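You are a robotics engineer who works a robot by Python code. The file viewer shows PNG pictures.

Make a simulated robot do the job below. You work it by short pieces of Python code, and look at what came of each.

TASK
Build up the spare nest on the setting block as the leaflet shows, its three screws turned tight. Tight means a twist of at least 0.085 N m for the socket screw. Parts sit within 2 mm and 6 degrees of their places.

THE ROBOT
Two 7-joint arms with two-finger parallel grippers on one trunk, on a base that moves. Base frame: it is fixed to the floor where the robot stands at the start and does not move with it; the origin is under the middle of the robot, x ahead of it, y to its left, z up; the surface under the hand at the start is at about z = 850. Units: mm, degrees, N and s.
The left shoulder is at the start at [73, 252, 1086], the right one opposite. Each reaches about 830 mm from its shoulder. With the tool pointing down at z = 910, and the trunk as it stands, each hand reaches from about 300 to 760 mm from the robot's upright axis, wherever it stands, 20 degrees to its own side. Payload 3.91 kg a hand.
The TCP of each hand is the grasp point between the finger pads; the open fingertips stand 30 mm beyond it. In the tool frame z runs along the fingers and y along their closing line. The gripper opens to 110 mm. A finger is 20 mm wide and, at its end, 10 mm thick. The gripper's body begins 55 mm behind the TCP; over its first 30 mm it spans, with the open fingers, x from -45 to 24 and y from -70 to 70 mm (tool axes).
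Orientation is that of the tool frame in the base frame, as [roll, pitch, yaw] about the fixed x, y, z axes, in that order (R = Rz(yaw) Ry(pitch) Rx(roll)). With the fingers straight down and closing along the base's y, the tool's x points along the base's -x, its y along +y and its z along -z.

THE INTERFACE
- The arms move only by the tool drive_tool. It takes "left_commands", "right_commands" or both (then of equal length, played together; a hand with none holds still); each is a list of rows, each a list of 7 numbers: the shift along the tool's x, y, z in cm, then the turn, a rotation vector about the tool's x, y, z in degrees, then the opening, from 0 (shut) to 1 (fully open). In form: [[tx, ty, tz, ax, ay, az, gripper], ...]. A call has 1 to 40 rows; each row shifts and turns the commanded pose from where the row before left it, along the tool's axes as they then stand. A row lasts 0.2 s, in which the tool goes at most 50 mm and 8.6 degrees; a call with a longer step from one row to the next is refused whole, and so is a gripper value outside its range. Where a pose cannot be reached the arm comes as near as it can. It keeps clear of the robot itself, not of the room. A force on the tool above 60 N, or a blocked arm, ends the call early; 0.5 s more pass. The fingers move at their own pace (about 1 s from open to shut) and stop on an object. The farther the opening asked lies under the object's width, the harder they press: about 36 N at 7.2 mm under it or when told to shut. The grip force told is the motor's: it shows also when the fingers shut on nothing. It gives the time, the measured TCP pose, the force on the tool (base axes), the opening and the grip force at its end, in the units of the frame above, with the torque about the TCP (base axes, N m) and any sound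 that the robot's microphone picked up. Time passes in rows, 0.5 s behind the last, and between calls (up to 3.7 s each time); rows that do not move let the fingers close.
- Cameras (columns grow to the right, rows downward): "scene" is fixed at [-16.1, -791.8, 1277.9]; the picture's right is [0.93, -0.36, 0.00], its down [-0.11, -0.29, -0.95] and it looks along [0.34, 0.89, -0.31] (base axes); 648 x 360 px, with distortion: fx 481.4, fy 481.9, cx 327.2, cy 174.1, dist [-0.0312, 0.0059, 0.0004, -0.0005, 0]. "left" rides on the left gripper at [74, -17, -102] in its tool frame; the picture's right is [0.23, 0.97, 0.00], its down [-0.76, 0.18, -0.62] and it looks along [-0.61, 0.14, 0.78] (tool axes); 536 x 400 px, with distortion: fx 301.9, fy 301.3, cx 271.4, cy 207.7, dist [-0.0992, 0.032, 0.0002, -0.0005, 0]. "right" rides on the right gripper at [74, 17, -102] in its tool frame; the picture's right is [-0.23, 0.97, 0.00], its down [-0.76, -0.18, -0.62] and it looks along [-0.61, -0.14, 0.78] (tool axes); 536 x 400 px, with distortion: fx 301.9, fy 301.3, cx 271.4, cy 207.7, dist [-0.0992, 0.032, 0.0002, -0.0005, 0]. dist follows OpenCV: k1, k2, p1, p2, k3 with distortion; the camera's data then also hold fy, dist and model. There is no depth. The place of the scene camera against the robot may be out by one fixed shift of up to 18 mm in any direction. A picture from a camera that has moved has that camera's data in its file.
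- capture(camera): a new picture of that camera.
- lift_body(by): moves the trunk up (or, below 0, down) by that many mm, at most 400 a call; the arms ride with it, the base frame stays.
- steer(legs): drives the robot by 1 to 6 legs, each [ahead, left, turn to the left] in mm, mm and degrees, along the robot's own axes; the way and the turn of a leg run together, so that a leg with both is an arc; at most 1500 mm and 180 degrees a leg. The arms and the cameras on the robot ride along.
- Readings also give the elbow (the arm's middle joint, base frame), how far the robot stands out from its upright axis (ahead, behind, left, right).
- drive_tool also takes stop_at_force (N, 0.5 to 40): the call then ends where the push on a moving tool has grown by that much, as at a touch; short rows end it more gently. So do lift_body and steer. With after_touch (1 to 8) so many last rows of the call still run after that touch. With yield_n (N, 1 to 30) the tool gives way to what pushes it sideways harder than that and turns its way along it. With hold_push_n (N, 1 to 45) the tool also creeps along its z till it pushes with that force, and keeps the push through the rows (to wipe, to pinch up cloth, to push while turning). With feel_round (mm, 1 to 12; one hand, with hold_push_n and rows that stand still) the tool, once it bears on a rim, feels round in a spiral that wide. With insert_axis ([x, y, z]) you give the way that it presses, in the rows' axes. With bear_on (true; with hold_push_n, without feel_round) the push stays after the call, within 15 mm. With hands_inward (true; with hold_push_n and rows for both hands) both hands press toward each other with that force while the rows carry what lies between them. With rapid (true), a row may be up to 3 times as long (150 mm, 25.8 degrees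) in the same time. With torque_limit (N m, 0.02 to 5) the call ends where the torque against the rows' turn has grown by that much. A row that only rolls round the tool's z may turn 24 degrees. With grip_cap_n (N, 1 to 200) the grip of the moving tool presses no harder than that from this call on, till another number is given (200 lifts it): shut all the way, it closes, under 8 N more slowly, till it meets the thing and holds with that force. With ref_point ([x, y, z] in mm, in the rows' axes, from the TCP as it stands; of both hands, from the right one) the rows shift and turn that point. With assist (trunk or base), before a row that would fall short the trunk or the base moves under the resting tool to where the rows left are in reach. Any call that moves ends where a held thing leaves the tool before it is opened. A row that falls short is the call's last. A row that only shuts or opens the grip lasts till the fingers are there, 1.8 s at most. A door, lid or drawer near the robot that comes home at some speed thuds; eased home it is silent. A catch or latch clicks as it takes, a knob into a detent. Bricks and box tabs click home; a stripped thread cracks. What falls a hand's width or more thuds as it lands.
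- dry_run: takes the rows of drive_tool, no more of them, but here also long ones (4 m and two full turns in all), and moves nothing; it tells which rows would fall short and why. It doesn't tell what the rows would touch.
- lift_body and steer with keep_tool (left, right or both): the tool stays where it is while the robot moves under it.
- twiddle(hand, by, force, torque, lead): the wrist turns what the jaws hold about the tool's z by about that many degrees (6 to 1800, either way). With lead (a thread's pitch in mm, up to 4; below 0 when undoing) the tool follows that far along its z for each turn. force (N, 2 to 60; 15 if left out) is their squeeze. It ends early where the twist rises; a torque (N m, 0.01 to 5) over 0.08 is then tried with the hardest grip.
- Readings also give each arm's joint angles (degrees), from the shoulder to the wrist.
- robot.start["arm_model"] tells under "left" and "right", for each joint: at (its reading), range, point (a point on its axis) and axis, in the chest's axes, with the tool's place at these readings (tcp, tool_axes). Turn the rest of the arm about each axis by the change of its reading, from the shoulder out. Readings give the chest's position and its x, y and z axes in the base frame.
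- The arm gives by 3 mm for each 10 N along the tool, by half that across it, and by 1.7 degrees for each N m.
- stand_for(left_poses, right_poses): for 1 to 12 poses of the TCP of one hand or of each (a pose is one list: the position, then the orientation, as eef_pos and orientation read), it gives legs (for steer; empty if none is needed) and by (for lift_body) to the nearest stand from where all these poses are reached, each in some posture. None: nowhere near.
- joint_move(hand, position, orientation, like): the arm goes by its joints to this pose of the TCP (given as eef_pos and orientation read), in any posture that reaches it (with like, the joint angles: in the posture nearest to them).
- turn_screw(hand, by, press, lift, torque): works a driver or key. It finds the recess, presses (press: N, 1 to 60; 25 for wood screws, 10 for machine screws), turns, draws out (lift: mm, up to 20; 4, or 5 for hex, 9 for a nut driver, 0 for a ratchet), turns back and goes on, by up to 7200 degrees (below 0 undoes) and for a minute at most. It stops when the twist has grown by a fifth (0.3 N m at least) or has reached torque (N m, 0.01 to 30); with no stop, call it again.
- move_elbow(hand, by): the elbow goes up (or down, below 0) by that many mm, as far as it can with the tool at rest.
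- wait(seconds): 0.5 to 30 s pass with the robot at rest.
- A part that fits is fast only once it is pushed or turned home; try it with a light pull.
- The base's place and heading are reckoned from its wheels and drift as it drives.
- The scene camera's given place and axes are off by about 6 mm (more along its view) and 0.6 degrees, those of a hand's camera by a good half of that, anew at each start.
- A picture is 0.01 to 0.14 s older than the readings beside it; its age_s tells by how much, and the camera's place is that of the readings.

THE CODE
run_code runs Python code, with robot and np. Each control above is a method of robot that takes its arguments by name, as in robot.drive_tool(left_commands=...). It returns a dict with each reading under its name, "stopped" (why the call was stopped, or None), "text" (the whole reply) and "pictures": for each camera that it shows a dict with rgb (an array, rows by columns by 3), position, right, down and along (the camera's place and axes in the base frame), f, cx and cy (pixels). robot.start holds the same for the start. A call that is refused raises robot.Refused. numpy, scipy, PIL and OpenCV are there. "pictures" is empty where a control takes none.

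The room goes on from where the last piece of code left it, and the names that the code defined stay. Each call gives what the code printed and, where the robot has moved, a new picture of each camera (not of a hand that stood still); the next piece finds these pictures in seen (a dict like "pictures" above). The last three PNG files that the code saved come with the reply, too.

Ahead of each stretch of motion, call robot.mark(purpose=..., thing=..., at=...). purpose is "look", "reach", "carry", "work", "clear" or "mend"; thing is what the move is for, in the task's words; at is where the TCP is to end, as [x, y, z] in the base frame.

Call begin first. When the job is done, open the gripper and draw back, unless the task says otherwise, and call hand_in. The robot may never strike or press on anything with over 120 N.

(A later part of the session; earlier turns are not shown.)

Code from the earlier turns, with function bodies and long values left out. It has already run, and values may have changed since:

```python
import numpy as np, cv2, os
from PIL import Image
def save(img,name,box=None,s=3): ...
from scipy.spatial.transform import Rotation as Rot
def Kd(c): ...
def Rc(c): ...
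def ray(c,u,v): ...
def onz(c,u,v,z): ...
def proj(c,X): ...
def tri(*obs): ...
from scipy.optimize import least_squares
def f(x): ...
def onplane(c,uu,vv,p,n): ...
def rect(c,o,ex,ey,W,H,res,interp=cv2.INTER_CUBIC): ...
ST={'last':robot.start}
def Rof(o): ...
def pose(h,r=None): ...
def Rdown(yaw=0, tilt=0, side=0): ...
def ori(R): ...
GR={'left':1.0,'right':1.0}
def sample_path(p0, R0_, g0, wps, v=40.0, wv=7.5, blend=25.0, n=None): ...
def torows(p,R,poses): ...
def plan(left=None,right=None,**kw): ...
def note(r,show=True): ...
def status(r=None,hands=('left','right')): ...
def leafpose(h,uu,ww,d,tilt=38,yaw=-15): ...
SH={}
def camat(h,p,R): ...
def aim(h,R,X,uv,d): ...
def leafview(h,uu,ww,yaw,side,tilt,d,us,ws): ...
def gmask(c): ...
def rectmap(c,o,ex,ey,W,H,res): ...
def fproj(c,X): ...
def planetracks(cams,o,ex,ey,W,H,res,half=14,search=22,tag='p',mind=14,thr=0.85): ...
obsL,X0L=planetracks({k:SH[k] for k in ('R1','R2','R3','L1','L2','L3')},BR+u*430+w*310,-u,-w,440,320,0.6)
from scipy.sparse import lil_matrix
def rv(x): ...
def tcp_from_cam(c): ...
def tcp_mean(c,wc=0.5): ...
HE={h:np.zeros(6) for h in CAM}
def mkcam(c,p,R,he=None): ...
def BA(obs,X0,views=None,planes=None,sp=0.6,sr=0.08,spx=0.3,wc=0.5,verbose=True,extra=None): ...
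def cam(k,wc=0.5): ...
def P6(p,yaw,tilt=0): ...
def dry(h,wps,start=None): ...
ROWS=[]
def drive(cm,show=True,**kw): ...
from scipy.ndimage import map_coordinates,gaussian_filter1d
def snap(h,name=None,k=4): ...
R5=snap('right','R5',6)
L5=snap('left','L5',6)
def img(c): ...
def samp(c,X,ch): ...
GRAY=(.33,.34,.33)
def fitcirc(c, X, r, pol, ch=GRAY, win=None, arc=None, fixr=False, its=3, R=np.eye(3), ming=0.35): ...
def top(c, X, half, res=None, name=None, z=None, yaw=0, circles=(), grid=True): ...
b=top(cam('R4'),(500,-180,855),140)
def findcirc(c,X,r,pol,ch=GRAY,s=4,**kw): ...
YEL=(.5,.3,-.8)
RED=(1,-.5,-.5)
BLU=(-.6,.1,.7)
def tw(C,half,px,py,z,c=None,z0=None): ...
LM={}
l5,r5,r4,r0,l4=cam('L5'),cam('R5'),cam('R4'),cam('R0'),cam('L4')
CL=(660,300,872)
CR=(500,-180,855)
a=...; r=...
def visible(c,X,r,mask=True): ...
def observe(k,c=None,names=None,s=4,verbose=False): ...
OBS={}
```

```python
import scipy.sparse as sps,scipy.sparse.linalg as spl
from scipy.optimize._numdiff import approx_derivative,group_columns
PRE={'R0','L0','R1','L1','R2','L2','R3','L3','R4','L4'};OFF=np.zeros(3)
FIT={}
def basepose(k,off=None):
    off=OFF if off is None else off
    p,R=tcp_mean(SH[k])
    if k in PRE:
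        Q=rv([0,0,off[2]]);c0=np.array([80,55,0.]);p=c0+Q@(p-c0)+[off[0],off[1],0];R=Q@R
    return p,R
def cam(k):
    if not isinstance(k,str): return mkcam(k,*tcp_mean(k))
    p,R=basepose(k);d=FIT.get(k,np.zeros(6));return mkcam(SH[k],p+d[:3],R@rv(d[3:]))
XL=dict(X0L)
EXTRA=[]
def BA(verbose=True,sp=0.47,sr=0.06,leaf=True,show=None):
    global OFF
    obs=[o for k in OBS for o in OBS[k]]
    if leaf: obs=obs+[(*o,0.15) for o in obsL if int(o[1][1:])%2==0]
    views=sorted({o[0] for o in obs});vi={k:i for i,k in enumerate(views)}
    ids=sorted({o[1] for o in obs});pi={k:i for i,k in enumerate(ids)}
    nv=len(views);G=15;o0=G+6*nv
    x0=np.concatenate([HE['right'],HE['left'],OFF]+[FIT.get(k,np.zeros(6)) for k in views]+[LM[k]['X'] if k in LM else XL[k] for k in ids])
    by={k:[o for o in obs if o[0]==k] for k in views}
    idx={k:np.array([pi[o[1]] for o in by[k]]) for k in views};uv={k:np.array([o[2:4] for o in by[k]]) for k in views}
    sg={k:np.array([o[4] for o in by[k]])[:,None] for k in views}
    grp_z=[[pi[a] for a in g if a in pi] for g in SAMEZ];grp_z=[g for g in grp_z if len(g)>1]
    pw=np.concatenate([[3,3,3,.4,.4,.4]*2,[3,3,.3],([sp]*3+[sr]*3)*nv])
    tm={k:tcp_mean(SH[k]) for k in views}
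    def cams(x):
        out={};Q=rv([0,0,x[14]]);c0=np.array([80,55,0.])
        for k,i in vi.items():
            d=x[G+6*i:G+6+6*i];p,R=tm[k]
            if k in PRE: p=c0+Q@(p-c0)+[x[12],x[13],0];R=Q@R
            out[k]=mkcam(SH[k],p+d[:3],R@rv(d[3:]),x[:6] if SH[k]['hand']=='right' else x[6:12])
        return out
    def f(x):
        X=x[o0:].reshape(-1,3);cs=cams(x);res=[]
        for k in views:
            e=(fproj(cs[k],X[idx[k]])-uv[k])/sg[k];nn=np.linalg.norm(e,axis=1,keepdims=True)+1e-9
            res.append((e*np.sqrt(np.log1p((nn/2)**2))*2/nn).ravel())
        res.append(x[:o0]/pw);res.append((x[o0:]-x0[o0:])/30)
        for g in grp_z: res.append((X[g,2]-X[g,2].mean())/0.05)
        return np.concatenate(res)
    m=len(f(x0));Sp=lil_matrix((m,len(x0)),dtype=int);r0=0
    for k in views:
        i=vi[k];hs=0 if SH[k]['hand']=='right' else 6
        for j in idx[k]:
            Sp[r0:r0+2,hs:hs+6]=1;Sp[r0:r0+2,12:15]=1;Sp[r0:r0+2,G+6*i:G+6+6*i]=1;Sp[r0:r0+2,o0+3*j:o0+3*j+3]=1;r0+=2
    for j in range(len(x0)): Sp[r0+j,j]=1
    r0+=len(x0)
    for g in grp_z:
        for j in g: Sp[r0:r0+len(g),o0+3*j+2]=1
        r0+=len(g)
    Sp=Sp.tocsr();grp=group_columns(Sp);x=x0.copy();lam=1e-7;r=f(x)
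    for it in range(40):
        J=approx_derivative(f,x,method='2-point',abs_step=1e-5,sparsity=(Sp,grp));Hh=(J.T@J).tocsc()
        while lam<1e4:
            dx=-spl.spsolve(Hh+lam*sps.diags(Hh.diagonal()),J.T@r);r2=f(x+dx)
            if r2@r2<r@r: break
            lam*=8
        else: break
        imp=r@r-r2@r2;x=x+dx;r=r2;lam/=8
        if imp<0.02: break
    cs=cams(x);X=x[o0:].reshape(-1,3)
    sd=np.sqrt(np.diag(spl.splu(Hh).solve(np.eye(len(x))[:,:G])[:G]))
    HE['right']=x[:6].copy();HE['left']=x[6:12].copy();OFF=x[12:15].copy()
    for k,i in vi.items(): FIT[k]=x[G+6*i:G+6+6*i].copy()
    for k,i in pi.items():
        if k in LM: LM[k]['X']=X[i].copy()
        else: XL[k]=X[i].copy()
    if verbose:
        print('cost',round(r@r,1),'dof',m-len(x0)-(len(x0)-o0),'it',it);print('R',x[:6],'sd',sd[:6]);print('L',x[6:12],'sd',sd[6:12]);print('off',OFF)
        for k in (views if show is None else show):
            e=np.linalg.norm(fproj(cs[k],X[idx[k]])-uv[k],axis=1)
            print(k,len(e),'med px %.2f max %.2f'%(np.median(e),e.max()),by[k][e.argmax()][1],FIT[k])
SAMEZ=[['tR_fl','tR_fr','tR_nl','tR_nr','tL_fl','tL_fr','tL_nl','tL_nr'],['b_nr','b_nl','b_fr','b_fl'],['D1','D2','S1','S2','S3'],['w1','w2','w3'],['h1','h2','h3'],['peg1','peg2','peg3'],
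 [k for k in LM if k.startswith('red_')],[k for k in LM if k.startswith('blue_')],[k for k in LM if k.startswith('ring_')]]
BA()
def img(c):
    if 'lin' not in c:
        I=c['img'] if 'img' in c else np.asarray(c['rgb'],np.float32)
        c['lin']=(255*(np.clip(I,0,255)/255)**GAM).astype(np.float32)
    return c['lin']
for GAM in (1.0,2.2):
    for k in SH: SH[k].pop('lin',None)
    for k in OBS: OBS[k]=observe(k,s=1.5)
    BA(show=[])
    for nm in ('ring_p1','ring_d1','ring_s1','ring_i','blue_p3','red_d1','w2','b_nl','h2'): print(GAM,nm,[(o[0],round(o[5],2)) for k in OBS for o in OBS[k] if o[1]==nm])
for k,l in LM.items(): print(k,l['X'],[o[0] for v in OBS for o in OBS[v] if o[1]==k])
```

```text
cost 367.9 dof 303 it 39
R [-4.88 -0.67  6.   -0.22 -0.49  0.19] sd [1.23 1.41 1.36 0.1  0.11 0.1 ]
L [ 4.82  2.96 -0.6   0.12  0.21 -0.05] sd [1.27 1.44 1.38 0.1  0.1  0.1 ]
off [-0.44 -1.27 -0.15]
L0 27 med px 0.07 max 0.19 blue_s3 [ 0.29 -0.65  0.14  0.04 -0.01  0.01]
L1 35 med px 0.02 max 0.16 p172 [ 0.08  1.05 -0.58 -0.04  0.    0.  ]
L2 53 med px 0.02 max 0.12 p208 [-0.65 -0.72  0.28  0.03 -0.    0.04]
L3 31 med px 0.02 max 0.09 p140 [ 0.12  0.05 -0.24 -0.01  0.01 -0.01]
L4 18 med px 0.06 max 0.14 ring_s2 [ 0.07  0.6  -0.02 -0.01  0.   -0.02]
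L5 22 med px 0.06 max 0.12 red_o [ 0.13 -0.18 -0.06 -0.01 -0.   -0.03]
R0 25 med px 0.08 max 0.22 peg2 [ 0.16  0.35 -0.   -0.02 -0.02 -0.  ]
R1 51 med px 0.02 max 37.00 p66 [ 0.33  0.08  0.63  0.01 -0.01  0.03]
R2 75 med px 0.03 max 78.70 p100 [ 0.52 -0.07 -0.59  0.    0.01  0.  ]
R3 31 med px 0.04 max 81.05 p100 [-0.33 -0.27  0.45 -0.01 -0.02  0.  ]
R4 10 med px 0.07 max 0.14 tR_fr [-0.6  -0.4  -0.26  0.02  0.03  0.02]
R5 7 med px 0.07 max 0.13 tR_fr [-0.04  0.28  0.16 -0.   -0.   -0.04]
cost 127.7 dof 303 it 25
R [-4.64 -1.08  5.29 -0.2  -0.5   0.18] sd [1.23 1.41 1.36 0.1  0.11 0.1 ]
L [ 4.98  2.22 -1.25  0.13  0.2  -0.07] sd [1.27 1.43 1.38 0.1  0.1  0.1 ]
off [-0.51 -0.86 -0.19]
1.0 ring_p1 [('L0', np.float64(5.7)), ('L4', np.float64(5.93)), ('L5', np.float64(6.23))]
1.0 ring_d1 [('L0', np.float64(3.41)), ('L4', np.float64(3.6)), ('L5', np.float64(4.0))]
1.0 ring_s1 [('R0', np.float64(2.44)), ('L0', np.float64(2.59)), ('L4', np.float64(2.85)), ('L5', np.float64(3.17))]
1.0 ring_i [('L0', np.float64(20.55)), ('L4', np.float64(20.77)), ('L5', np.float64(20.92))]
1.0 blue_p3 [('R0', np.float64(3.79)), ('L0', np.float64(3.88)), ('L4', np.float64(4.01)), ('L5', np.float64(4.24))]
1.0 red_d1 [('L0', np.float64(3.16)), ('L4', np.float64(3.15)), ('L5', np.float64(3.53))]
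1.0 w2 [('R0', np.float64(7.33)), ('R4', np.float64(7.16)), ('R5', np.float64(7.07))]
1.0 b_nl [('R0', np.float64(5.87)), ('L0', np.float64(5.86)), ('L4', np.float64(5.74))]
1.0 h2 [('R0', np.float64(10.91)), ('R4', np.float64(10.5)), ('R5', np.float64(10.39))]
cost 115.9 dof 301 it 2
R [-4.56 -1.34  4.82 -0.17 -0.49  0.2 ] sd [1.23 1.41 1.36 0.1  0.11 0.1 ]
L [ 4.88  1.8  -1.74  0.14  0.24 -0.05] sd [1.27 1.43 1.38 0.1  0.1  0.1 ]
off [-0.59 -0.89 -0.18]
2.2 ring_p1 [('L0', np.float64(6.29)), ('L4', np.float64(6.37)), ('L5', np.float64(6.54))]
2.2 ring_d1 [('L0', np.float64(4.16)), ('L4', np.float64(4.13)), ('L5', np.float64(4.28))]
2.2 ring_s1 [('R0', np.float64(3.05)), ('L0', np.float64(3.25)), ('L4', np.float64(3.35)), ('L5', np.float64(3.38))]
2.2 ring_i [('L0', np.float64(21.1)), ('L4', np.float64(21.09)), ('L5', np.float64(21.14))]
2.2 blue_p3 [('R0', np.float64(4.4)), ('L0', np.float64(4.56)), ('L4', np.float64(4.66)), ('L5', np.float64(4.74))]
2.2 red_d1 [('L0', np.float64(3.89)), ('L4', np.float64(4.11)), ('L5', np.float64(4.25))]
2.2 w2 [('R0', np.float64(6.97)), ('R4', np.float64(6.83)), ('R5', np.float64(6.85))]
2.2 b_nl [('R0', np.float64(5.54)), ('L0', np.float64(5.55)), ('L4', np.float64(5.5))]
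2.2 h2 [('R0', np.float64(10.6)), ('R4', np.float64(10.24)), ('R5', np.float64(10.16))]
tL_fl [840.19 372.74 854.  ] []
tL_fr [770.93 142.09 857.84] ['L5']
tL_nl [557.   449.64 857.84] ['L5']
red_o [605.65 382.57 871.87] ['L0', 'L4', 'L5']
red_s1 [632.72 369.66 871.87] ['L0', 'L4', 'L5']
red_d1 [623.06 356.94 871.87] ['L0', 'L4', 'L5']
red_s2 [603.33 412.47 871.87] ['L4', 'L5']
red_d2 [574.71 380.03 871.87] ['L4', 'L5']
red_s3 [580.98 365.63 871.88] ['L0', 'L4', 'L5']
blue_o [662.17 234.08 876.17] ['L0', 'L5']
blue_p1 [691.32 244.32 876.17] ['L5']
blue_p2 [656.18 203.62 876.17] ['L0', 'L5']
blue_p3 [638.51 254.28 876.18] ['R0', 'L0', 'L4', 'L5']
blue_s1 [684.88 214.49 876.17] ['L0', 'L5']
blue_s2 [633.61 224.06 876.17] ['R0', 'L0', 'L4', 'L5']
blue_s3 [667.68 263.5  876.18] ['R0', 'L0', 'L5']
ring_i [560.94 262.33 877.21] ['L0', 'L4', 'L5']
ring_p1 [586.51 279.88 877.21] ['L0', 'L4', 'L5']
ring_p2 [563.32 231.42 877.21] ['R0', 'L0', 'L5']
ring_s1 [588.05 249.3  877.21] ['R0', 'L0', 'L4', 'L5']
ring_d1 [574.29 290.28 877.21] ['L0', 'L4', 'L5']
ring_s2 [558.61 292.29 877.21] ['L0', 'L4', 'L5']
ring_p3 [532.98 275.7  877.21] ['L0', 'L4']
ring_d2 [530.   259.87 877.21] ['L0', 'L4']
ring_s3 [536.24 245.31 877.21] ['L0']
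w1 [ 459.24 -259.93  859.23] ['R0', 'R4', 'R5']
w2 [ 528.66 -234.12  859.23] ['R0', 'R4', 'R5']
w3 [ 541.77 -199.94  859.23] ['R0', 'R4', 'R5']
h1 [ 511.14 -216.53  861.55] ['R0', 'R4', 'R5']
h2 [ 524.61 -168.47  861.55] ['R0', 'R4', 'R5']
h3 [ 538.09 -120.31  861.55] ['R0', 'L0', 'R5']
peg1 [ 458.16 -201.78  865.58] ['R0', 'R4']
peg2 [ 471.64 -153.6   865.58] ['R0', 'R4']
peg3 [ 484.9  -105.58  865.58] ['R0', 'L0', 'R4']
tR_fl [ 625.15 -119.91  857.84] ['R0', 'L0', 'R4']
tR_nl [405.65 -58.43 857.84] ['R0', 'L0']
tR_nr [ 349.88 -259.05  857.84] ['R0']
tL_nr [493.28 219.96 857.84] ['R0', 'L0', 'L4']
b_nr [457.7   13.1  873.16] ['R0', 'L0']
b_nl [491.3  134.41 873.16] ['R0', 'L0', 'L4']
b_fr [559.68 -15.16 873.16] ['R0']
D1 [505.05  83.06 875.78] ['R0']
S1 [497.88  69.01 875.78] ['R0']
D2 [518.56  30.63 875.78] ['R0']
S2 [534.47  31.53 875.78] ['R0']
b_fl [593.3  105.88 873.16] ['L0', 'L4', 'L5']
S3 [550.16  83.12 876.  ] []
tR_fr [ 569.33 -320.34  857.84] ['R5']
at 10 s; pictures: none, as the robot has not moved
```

```python
obsL=[o for o in obsL if o[1] not in ('p66','p100')]
def mosaic(items,name,s=8,half=28):
    ims=[]
    for c,X in items:
        uv=fproj(c,np.array(X,float)) if len(X)==3 else np.array(X,float)
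        M=np.array([[s,0,(half-uv[0])*s],[0,s,(half-uv[1])*s]],float)
        im=cv2.warpAffine(np.asarray(c['rgb'],np.uint8),M,(2*half*s,2*half*s),flags=cv2.INTER_CUBIC);ims.append(im[::-1,::-1])
    Image.fromarray(np.hstack(ims)).save(name)
r5,r4,r0=cam('R5'),cam('R4'),cam('R0')
for nm,a,b in [('dw1',(756/3,320/3),(216.5,146)),('dw2',(807/3,508/3),(225,201))]:
    X,e=tri((r5,*a),(r4,*b));print(nm,X,e)
    ob=[]
    for c in (r5,r4,r0):
        f=findcirc(c,X,3.7,1,YEL,s=2);print(f['X'],f['r'],f['inl']);ob.append((c,*f['uv']))
    print(tri(*ob))
mosaic([(r5,(497,-270,875)),(r4,(497,-270,875)),(r0,(497,-270,875))],'a.png',10,24)
save(R5,'b.png',(100,100,500,290),4)
sc=snap('scene');save(sc,'c.png',(395,235,570,325),9)
```

```text
dw1 [ 496.18 -268.99  883.46] [0.05, 0.05]
[ 496.14 -269.21  883.46] 3.421628562245863 1.0
[ 496.04 -269.2   883.46] 3.4411478524804853 1.0
[ 495.86 -268.94  883.46] 3.478446961468742 1.0
(array([ 496.33, -269.43,  882.6 ]), [0.07, 0.1, 0.15])
dw2 [ 548.84 -283.6   883.75] [0.57, 0.57]
[ 548.57 -284.17  883.75] 3.236946755522424 1.0
[ 548.3  -283.6   883.75] 3.5061783461840954 1.0
[ 548.97 -283.84  883.75] 3.3971546316667665 1.0
(array([ 549.8 , -284.72,  881.72]), [0.14, 0.26, 0.22])
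at 10 s; pictures: a.png, b.png, c.png
```

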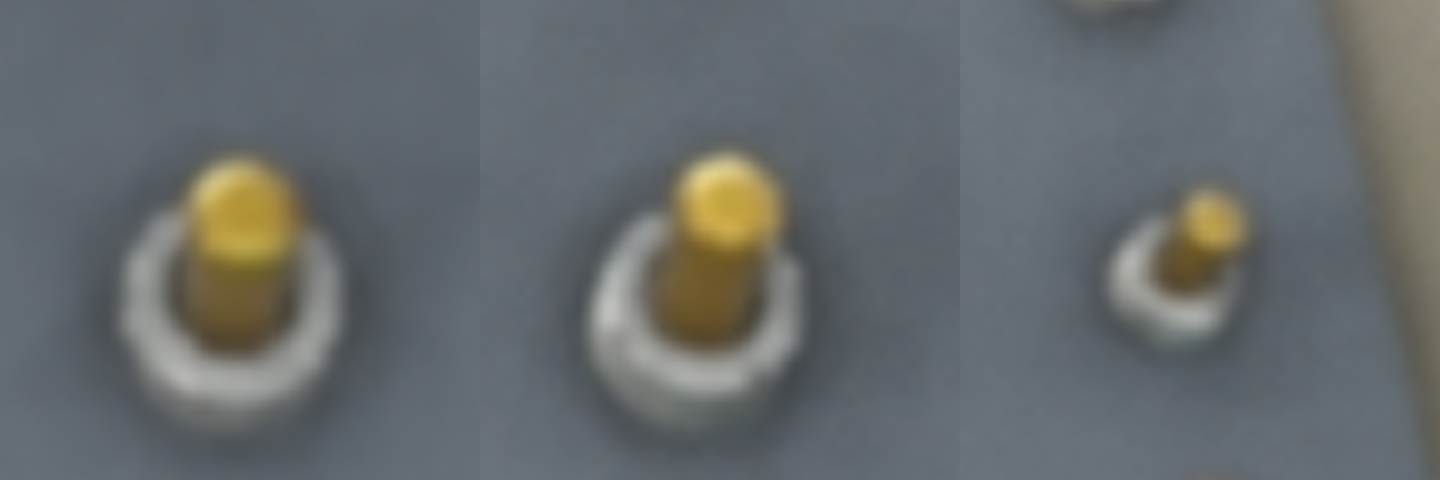

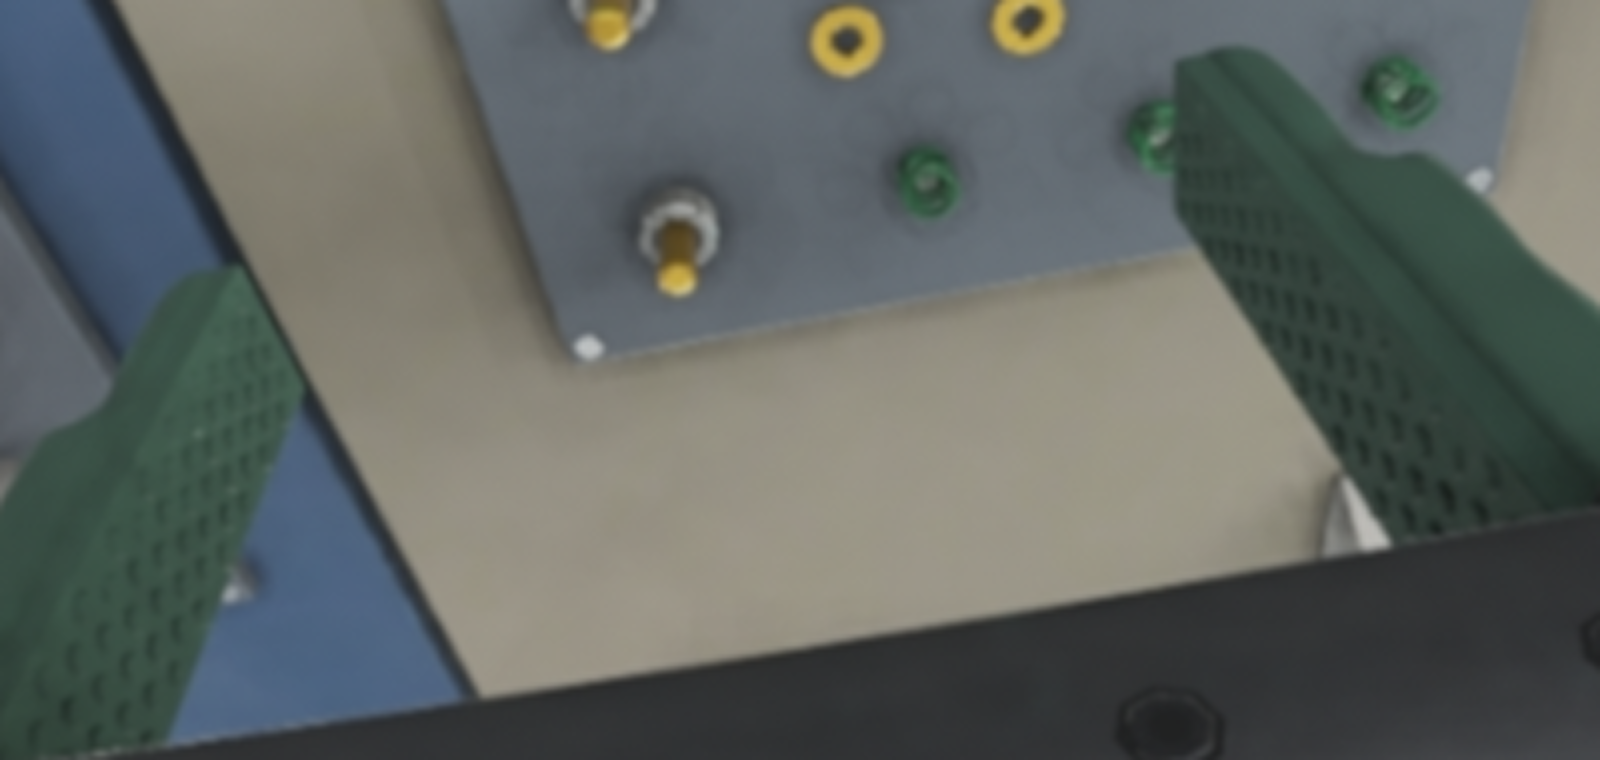

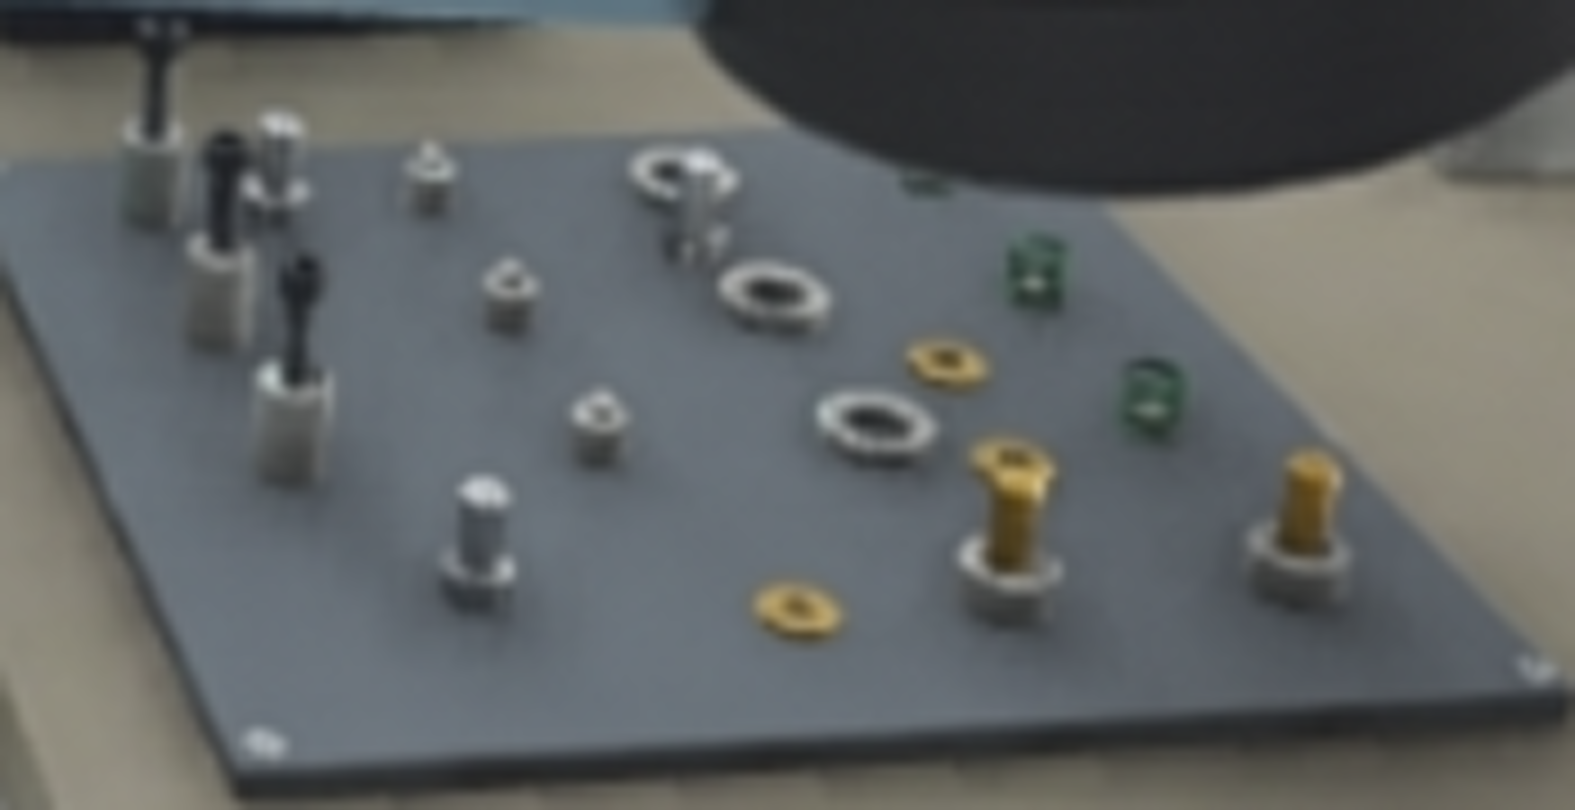

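```python
def toolcam(c,he=None): return mkcam(c,np.zeros(3),np.eye(3),he)
def crop(c,uv,half,s):
    M=np.array([[s,0,(half-uv[0])*s],[0,s,(half-uv[1])*s]],float)
    I=255*(np.clip(c['img'] if 'img' in c else c['rgb'],0,255)/255)**0.7
    return cv2.warpAffine(I.astype(np.uint8),M,(2*half*s,2*half*s),flags=cv2.INTER_CUBIC)
a=np.hstack([crop(R5,(160,185),30,12),crop(R5,(405,135),30,12)]);b=np.hstack([crop(L5,(145,150),30,12),crop(L5,(375,195),30,12)])
Image.fromarray(np.vstack([a,b])).save('a.png')
tc=toolcam(R5)
for uv,y in [((243/4+100-.4,268/4+100-.4),-55),((305/4+100-.4,388/4+100-.4),-55),((1177/4+100-.4,62/4+100-.4),55),((1175/4+100-.4,212/4+100-.4),55)]:
    print(onplane(tc,*uv,np.array([0,y,0.]),np.array([0,1.,0])))
```

```text
[  7.01 -55.    30.47]
[-11.82 -55.    29.99]
[11.64 55.   22.02]
[-6.68 55.   22.32]
at 10 s; pictures: a.png
```

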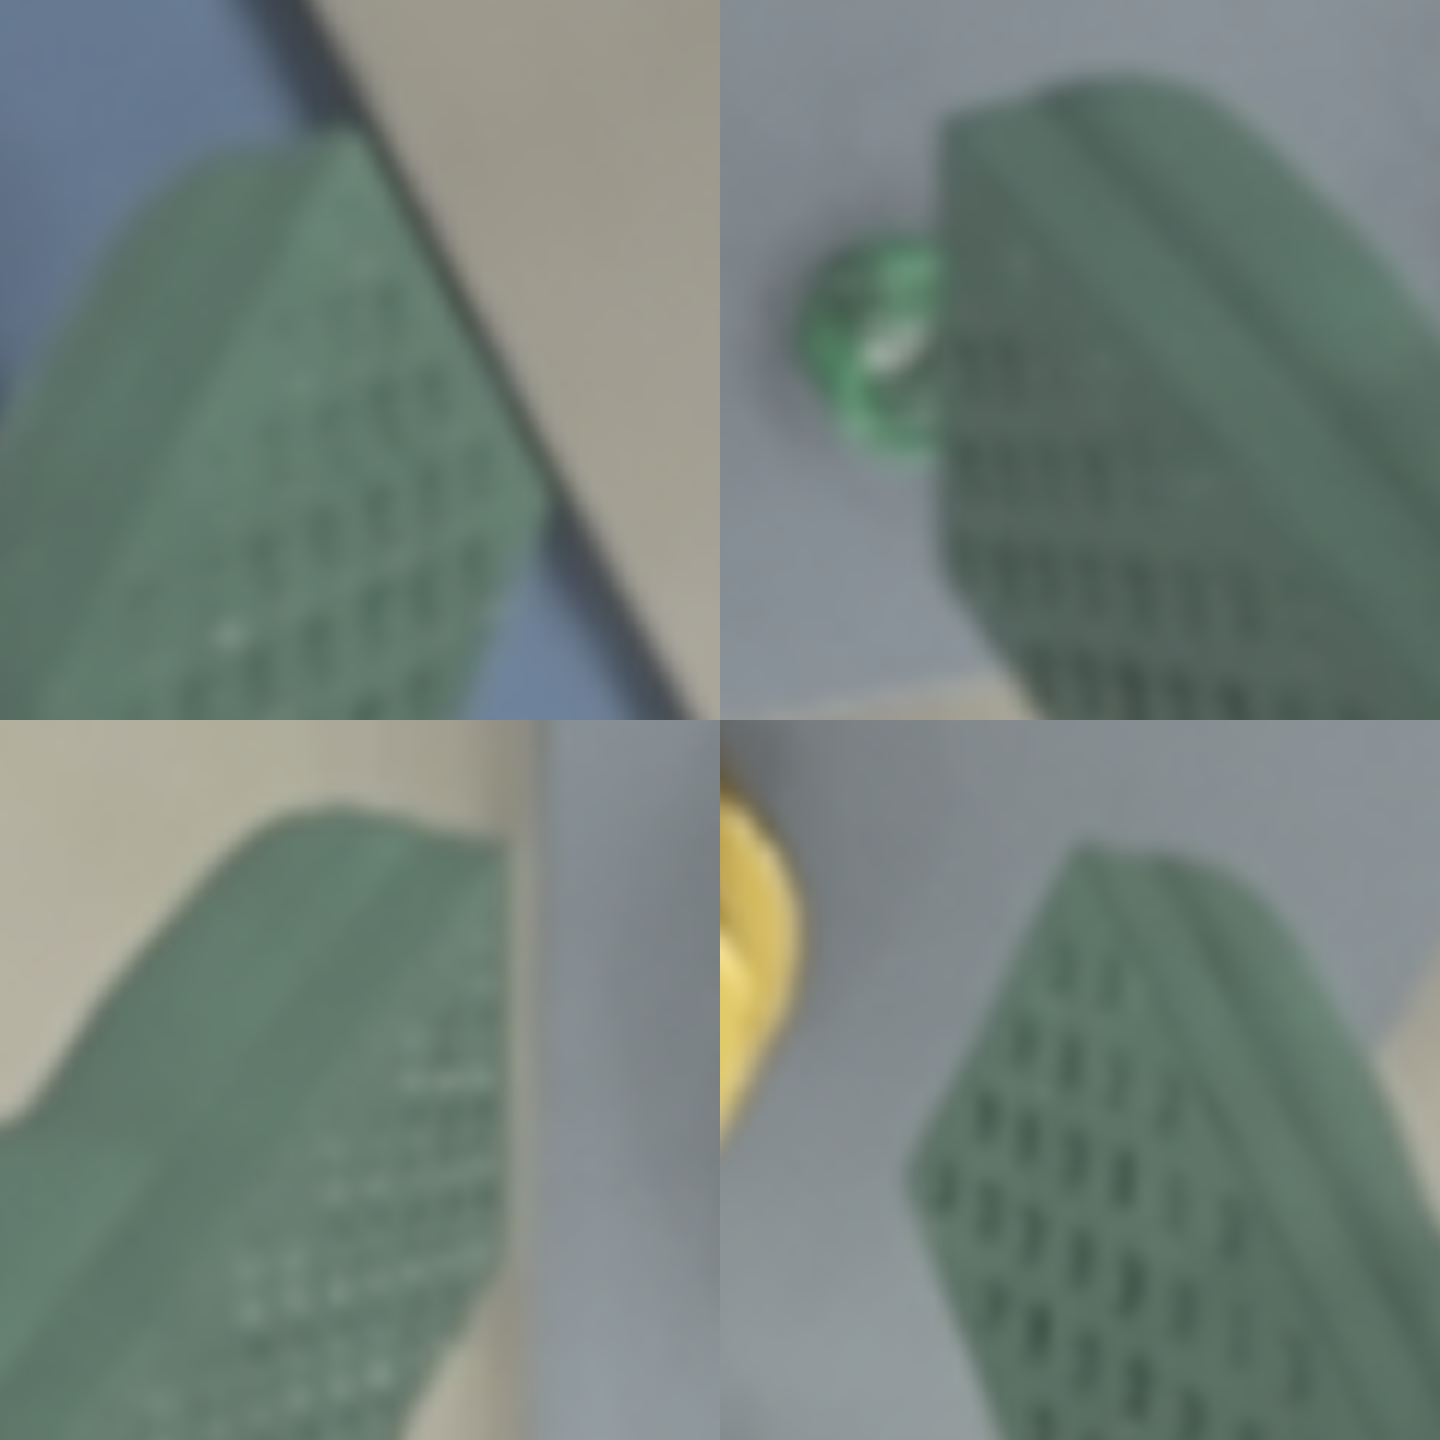

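```python
FC={'right':[((159.83,165.17),1,-1),((176.08,196.5),-1,-1),((393.17,114.83),1,1),((393.17,152.1),-1,1)],
    'left':[((157.67,130.67),1,-1),((157.17,165.67),-1,-1),((374.83,174.83),1,1),((360,202.9),-1,1)]}
for h,c in (('right',R5),('left',L5)):
    def f(x):
        he=HE[h].copy();he[:3]=x[:3];tc=toolcam(c,he)
        return np.concatenate([fproj(tc,np.array([sx*x[3],sy*c['gap']/2,30]))-uv for uv,sx,sy in FC[h]])
    o=least_squares(f,[0,0,0,9.5]);print(h,o.x,o.fun,HE[h])
```

```text
right [-4.14 -2.96  7.2   9.55] [-0.08  0.15  0.02 -0.5   0.14 -0.08 -0.09  0.4 ] [-4.56 -1.34  4.82 -0.17 -0.49  0.2 ]
left [3.89 1.13 0.32 9.63] [ 0.07 -0.55  0.22 -0.93 -0.22  0.56 -0.12  1.07] [ 4.88  1.8  -1.74  0.14  0.24 -0.05]
at 10 s; pictures: none, as the robot has not moved
```

```python
import inspect
def finger_res(x):
    out=[]
    for h,he,c in (('right',x[:6],R5),('left',x[6:12],L5)):
        tc=toolcam(c,he)
        out+= [(fproj(tc,np.array([sx*9.6,sy*c['gap']/2,30]))-uv)/0.35 for uv,sx,sy in FC[h]]
    return np.concatenate(out)
def BA(verbose=True,sp=0.47,sr=0.06,leaf=True,show=None):
    global OFF
    obs=[o for k in OBS for o in OBS[k]]
    if leaf: obs=obs+[(*o,0.15) for o in obsL if int(o[1][1:])%2==0]
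    views=sorted({o[0] for o in obs});vi={k:i for i,k in enumerate(views)}
    ids=sorted({o[1] for o in obs});pi={k:i for i,k in enumerate(ids)}
    nv=len(views);G=15;o0=G+6*nv
    x0=np.concatenate([HE['right'],HE['left'],OFF]+[FIT.get(k,np.zeros(6)) for k in views]+[LM[k]['X'] if k in LM else XL[k] for k in ids])
    by={k:[o for o in obs if o[0]==k] for k in views}
    idx={k:np.array([pi[o[1]] for o in by[k]]) for k in views};uv={k:np.array([o[2:4] for o in by[k]]) for k in views}
    sg={k:np.array([o[4] for o in by[k]])[:,None] for k in views}
    grp_z=[[pi[a] for a in g if a in pi] for g in SAMEZ];grp_z=[g for g in grp_z if len(g)>1]
    pw=np.concatenate([[4,4,4,.4,.4,.4]*2,[3,3,.3],([sp]*3+[sr]*3)*nv])
    tm={k:tcp_mean(SH[k]) for k in views}
    def cams(x):
        out={};Q=rv([0,0,x[14]]);c0=np.array([80,55,0.])
        for k,i in vi.items():
            d=x[G+6*i:G+6+6*i];p,R=tm[k]
            if k in PRE: p=c0+Q@(p-c0)+[x[12],x[13],0];R=Q@R
            out[k]=mkcam(SH[k],p+d[:3],R@rv(d[3:]),x[:6] if SH[k]['hand']=='right' else x[6:12])
        return out
    def f(x):
        X=x[o0:].reshape(-1,3);cs=cams(x);res=[]
        for k in views:
            e=(fproj(cs[k],X[idx[k]])-uv[k])/sg[k];nn=np.linalg.norm(e,axis=1,keepdims=True)+1e-9
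            res.append((e*np.sqrt(np.log1p((nn/2)**2))*2/nn).ravel())
        res.append(x[:o0]/pw);res.append((x[o0:]-x0[o0:])/100)
        for g in grp_z: res.append((X[g,2]-X[g,2].mean())/0.05)
        res.append(finger_res(x))
        return np.concatenate(res)
    m=len(f(x0));Sp=lil_matrix((m,len(x0)),dtype=int);r0=0
    for k in views:
        i=vi[k];hs=0 if SH[k]['hand']=='right' else 6
        for j in idx[k]:
            Sp[r0:r0+2,hs:hs+6]=1;Sp[r0:r0+2,12:15]=1;Sp[r0:r0+2,G+6*i:G+6+6*i]=1;Sp[r0:r0+2,o0+3*j:o0+3*j+3]=1;r0+=2
    for j in range(len(x0)): Sp[r0+j,j]=1
    r0+=len(x0)
    for g in grp_z:
        for j in g: Sp[r0:r0+len(g),o0+3*j+2]=1
        r0+=len(g)
    Sp[r0:,:12]=1
    Sp=Sp.tocsr();grp=group_columns(Sp);x=x0.copy();lam=1e-8;r=f(x)
    for it in range(30):
        J=approx_derivative(f,x,method='2-point',abs_step=1e-5,sparsity=(Sp,grp));Hh=(J.T@J).tocsc()
        while lam<1e4:
            dx=-spl.spsolve(Hh+lam*sps.diags(Hh.diagonal()),J.T@r);r2=f(x+dx)
            if r2@r2<r@r: break
            lam*=8
        else: break
        imp=r@r-r2@r2;x=x+dx;r=r2;lam/=8
        if imp<0.02: break
    cs=cams(x);X=x[o0:].reshape(-1,3)
    sd=np.sqrt(np.diag(spl.splu(Hh).solve(np.eye(len(x))[:,:G])[:G]))
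    HE['right']=x[:6].copy();HE['left']=x[6:12].copy();OFF=x[12:15].copy()
    for k,i in vi.items(): FIT[k]=x[G+6*i:G+6+6*i].copy()
    for k,i in pi.items():
        if k in LM: LM[k]['X']=X[i].copy();LM[k]['n']=sum(o[1]==k for o in obs)
        else: XL[k]=X[i].copy()
    if verbose:
        print('cost',round(r@r,1),'dof',m-len(x0)-(len(x0)-o0),'it',it,'R',x[:6],'L',x[6:12],'sd',sd[:6])
        for k in (views if show is None else show):
            e=np.linalg.norm(fproj(cs[k],X[idx[k]])-uv[k],axis=1)
            print(' ',k,len(e),'med px %.2f max %.2f'%(np.median(e),e.max()),by[k][e.argmax()][1],FIT[k])
BA();print(finger_res(np.r_[HE['right'],HE['left']])*.35)
r5,r4,r0=cam('R5'),cam('R4'),cam('R0')
DW=[]
for X in ((496.3,-269.4,880.5),(549.3,-284.3,880.5)):
    ob=[(c,*findcirc(c,X,3.5,1,YEL,s=3)['uv']) for c in (r5,r4,r0)];DW.append(tri(*ob)[0]);print(tri(*ob))
print(LM['tR_fl']['X'],LM['w1']['X'],LM['D1']['X'])
EST={'right':cam('R5')['tcpfit'],'left':cam('L5')['tcpfit']}
def plan(left=None,right=None,**kw):
    W={h:w for h,w in (('left',left),('right',right)) if w}
    ns={h:len(sample_path(*EST[h],GR[h],w,**kw)) for h,w in W.items()}
    kw=dict(kw);kw['n']=max(ns.values())
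    return {h+'_commands':torows(*EST[h],sample_path(*EST[h],GR[h],w,**kw)) for h,w in W.items()}
def drive(cm,show=True,**kw):
    r=robot.drive_tool(**cm,**kw);ROWS.append((cm,kw,r['stopped']));ST['last']=r
    for k,v in cm.items():
        h=k[:-9];GR[h]=v[-1][6];p,R=EST[h]
        for row in v: p=p+R@np.array(row[:3])*10;R=R@rv(row[3:6])
        if r['stopped'] or any(a in kw for a in ('hold_push_n','yield_n')) or np.linalg.norm(pose(h)[0]-p)>3.5: p,R=pose(h)
        EST[h]=(p,R)
    if show: status(r,[k[:-9] for k in cm])
    ex=[l for l in r['text'].split('\n') if not l.startswith(('t:','left_','right_','trunk travel','robot x','stands out','chest ','left joints','right joints'))]
    if ex: print('   *',ex)
    return r
def go(check=True,show=True,opts={},**kw):
    cm=plan(**kw)
    if check:
        t=robot.dry_run(**cm)['text']
        if 'short' in t: raise RuntimeError(t)
    return drive(cm,show,**opts)
YAW=-15.6
hov=np.array([DW[0][0],DW[0][1],DW[0][2]+30+15])
robot.mark(purpose='reach',thing='brass dowel pin',at=[*DW[0][:2],DW[0][2]+20])
go(right=[(hov,Rdown(YAW),30/110)])
c=snap('right','R6');save(c,'a.png',(100,0,500,280),4);print(EST['right'][0],tcp_mean(c)[0])
```

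```text
cost 134.7 dof 315 it 2 R [-4.13 -2.84  7.24 -0.23 -0.52  0.38] L [3.95 1.32 0.23 0.09 0.26 0.17] sd [0.24 0.26 0.22 0.08 0.1  0.06]
  L0 27 med px 0.07 max 0.15 tR_nl [ 0.09 -0.6   0.22  0.05  0.   -0.02]
  L1 35 med px 0.02 max 0.15 p172 [-0.18  0.68 -0.81 -0.02  0.01  0.  ]
  L2 53 med px 0.02 max 0.12 p208 [-0.73 -0.78 -0.04  0.05 -0.    0.03]
  L3 31 med px 0.02 max 0.10 p128 [ 0.02  0.24 -0.47 -0.01  0.01 -0.02]
  L4 18 med px 0.06 max 0.16 b_nl [ 0.25  0.53  0.06 -0.01 -0.   -0.03]
  L5 22 med px 0.05 max 0.09 red_d1 [ 0.25 -0.28 -0.09 -0.   -0.01 -0.03]
  R0 25 med px 0.07 max 0.26 peg2 [ 0.27  0.47  0.05 -0.03 -0.02 -0.  ]
  R1 50 med px 0.02 max 32.22 p174 [ 0.49 -0.11  1.04  0.01 -0.02  0.05]
  R2 73 med px 0.03 max 0.12 p126 [ 0.49 -0.04 -0.34 -0.01  0.    0.02]
  R3 30 med px 0.04 max 0.12 p248 [-0.11  0.01  0.62 -0.03 -0.03  0.01]
  R4 9 med px 0.07 max 0.11 h2 [-0.62 -0.42 -0.34  0.03  0.03 -0.  ]
  R5 7 med px 0.04 max 0.09 h2 [-0.23  0.3   0.1  -0.01  0.01 -0.02]
[-0.13  0.44  0.16 -0.13 -0.01 -0.57 -0.12  0.11 -0.01 -0.05  0.29 -0.56 -0.25  0.2   0.01  0.68]
(array([ 495.51, -270.8 ,  879.8 ]), [0.05, 0.12, 0.16])
(array([ 549.  , -286.25,  878.93]), [0.15, 0.26, 0.2])
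[ 624.89 -121.43  855.22] [ 458.4  -261.13  856.49] [504.56  81.37 875.03]
t 11.0 stopped: None
  right [495.3, -271.9, 925.8] [179.9, 0.2, 164.6] F [0.2, 0.8, 0.4] T [-0.03, 0.0, 0.01] gap 29.7 gf 0.0
[ 495.51 -270.8   924.8 ] [ 495.39 -271.59  925.02]
at 11 s; pictures: scene, right, a.png
```

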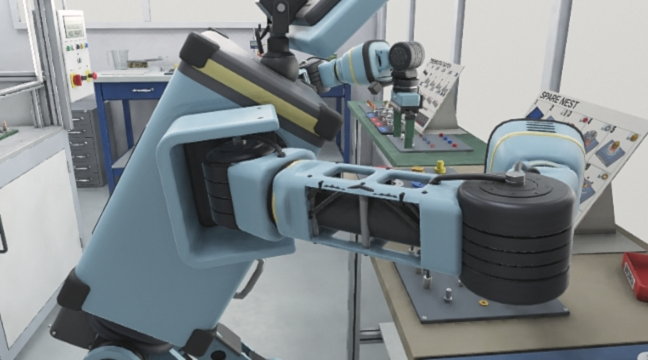

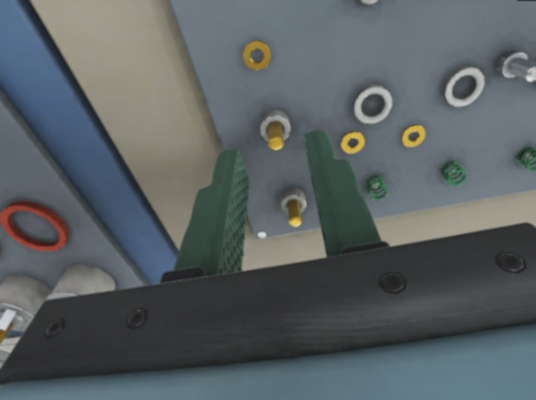

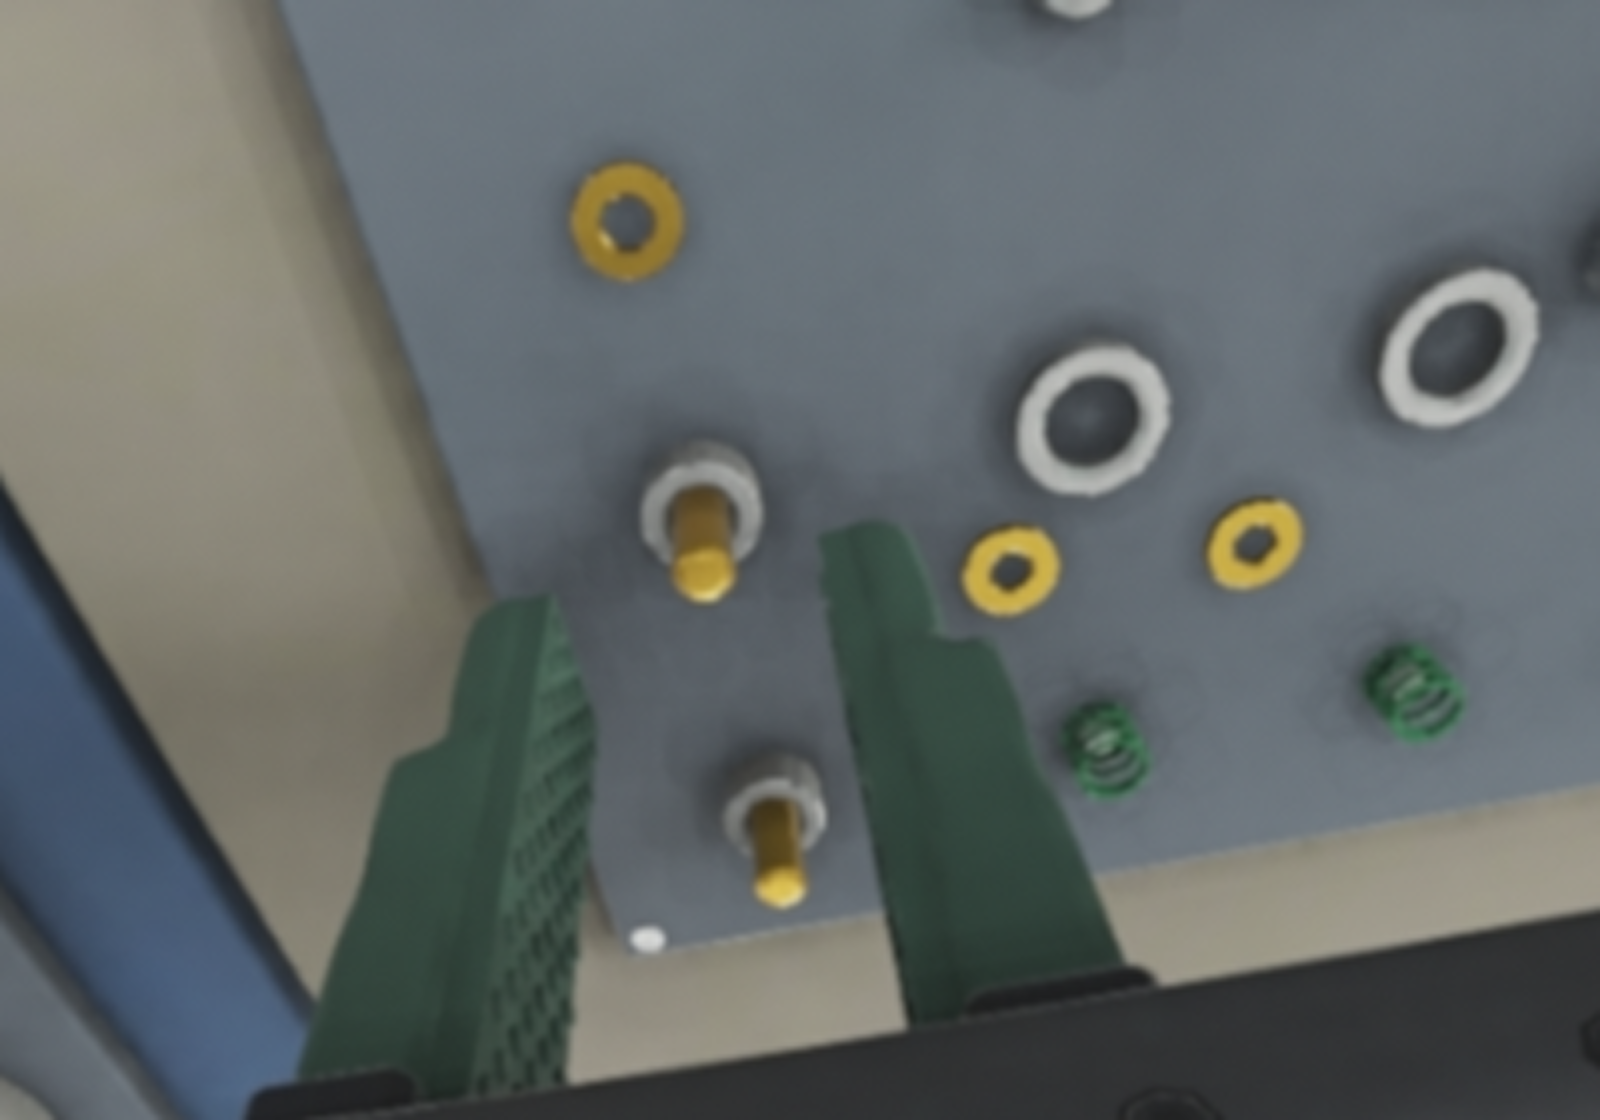

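```python
import itertools
obsL=[o for o in obsL if o[1]!='p174']
def gmask(c):
    if 'mask' in c: return c['mask']
    m=np.full((400,536),255,np.uint8);tc=toolcam(c);g=c['gap']/2
    if c['hand']=='right': cv2.fillPoly(m,[np.array([[0,400],[0,345],[30,285],[536,218],[536,400]])],0)
    else: cv2.fillPoly(m,[np.array([[0,400],[0,228],[490,288],[515,365],[536,385],[536,400]])],0)
    for s in (-1,1):
        for t,z0,z1 in ((11.5,0,31),(18,-50,7)):
            Pp=np.array([[x,s*y,z] for x in (-11,11) for y in (g-0.7,g+t) for z in (z0,z1)])
            cv2.fillConvexPoly(m,cv2.convexHull(np.round(fproj(tc,Pp)).astype(np.int32)),0)
    m[:5,510:]=0
    return m
def loc(k,s=2.5,names=None,verbose=True,setest=True,sp=0.47,skip=()):
    c0=SH[k];c0['mask']=gmask(c0)
    names=[a for a in (names or LM) if a not in skip]
    for it in range(2):
        ob=observe(k,s=s if it==0 else 0,names=names)
        p,R=basepose(k)
        if not ob: break
        X=np.array([LM[o[1]]['X'] for o in ob]);uv=np.array([o[2:4] for o in ob])
        sg=np.array([0.15 if LM[o[1]].get('n',0)>1 else 1.5 for o in ob])[:,None]
        def f(d):
            e=(fproj(mkcam(c0,p+d[:3],R@rv(d[3:])),X)-uv)/sg;nn=np.linalg.norm(e,axis=1,keepdims=True)+1e-9
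            return np.r_[(e*np.sqrt(np.log1p((nn/2)**2))*2/nn).ravel(),d[:3]/sp,d[3:]/0.06]
        def f0(d): return np.r_[((fproj(mkcam(c0,p+d[:3],R@rv(d[3:])),X)-uv)/sg/3).ravel(),d[:3]/sp,d[3:]/0.06]
        o=least_squares(f,least_squares(f0,np.zeros(6),loss='soft_l1').x);FIT[k]=o.x
    OBS[k]=ob;c=cam(k);h=c0['hand']
    if verbose and ob:
        e=np.linalg.norm(fproj(c,X)-uv,axis=1)
        print(k,'lm',{a[1]:round(float(b),2) for a,b in zip(ob,e)})
    if verbose: print('  tcp',c['tcpfit'][0],'vs expected',c['tcpfit'][0]-EST[h][0],'rot',np.degrees(Rot.from_matrix(c['tcpfit'][1]@EST[h][1].T).as_rotvec()),'vs readings',FIT.get(k,np.zeros(6))[:3])
    if setest: EST[h]=c['tcpfit']
    return c
for nm in ('w1','w2','w3'): LM[nm]['r']=6.9
for nm in ('h1','h2','h3'): LM[nm]['r']=10.2
for nm in LM:
    rs=[o[5] for k in OBS for o in OBS[k] if o[1]==nm]
    if rs: LM[nm]['r']=float(rs[-1])
c=loc('R6');BA(show=['R6']);c=cam('R6');EST['right']=c['tcpfit']
for X in DW:
    ob=[(cc,*findcirc(cc,X,3.5,1,YEL,s=2)['uv']) for cc in (c,cam('R5'),cam('R4'),cam('R0'))];print(tri(*ob))
for X in DW:
    for z in (861,863,865):
        f=findcirc(c,[X[0],X[1],z],8.5,1,GRAY,s=2,arc=[(70,290)]);print(z,f['X'],f['r'],f['inl'])
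m=c['mask'];im=c['rgb'].copy();im[m==0]=im[m==0]//2+np.array([60,0,0],np.uint8);save(im,'a.png',None,2)
mosaic([(c,DW[0]-[0,0,10]),(c,(563,-234,860))],'b.png',14,28)
```

```text
R6 lm {'w1': 0.11, 'w3': 0.11, 'h1': 0.03, 'h2': 0.04, 'tR_fr': 0.24}
  tcp [ 495.43 -271.45  924.49] vs expected [-0.08 -0.66 -0.31] rot [ 0.03 -0.21  0.2 ] vs readings [ 0.04  0.14 -0.52]
cost 99.1 dof 322 it 1 R [-4.11 -2.83  7.25 -0.22 -0.53  0.37] L [3.97 1.33 0.23 0.1  0.25 0.16] sd [0.24 0.25 0.22 0.08 0.1  0.06]
  R6 5 med px 0.06 max 0.10 w1 [-0.02  0.08 -0.37  0.01  0.01 -0.02]
(array([ 495.6 , -270.96,  879.55]), [0.12, 0.1, 0.16, 0.12])
(array([ 549.03, -286.31,  879.  ]), [0.03, 0.14, 0.25, 0.21])
861 [ 496.38 -271.27  861.  ] 8.436880405707878 0.9047619047619048
863 [ 495.55 -270.87  863.  ] 8.330064419325305 0.8941176470588236
865 [ 494.73 -270.47  865.  ] 8.222590508508786 0.896551724137931
861 [ 550.09 -286.51  861.  ] 8.46931779064458 0.7808219178082192
863 [ 548.59 -285.91  863.  ] 8.365852884097063 0.8082191780821918
865 [ 547.09 -285.31  865.  ] 8.259561954189097 0.7837837837837838
at 11 s; pictures: a.png, b.png
```

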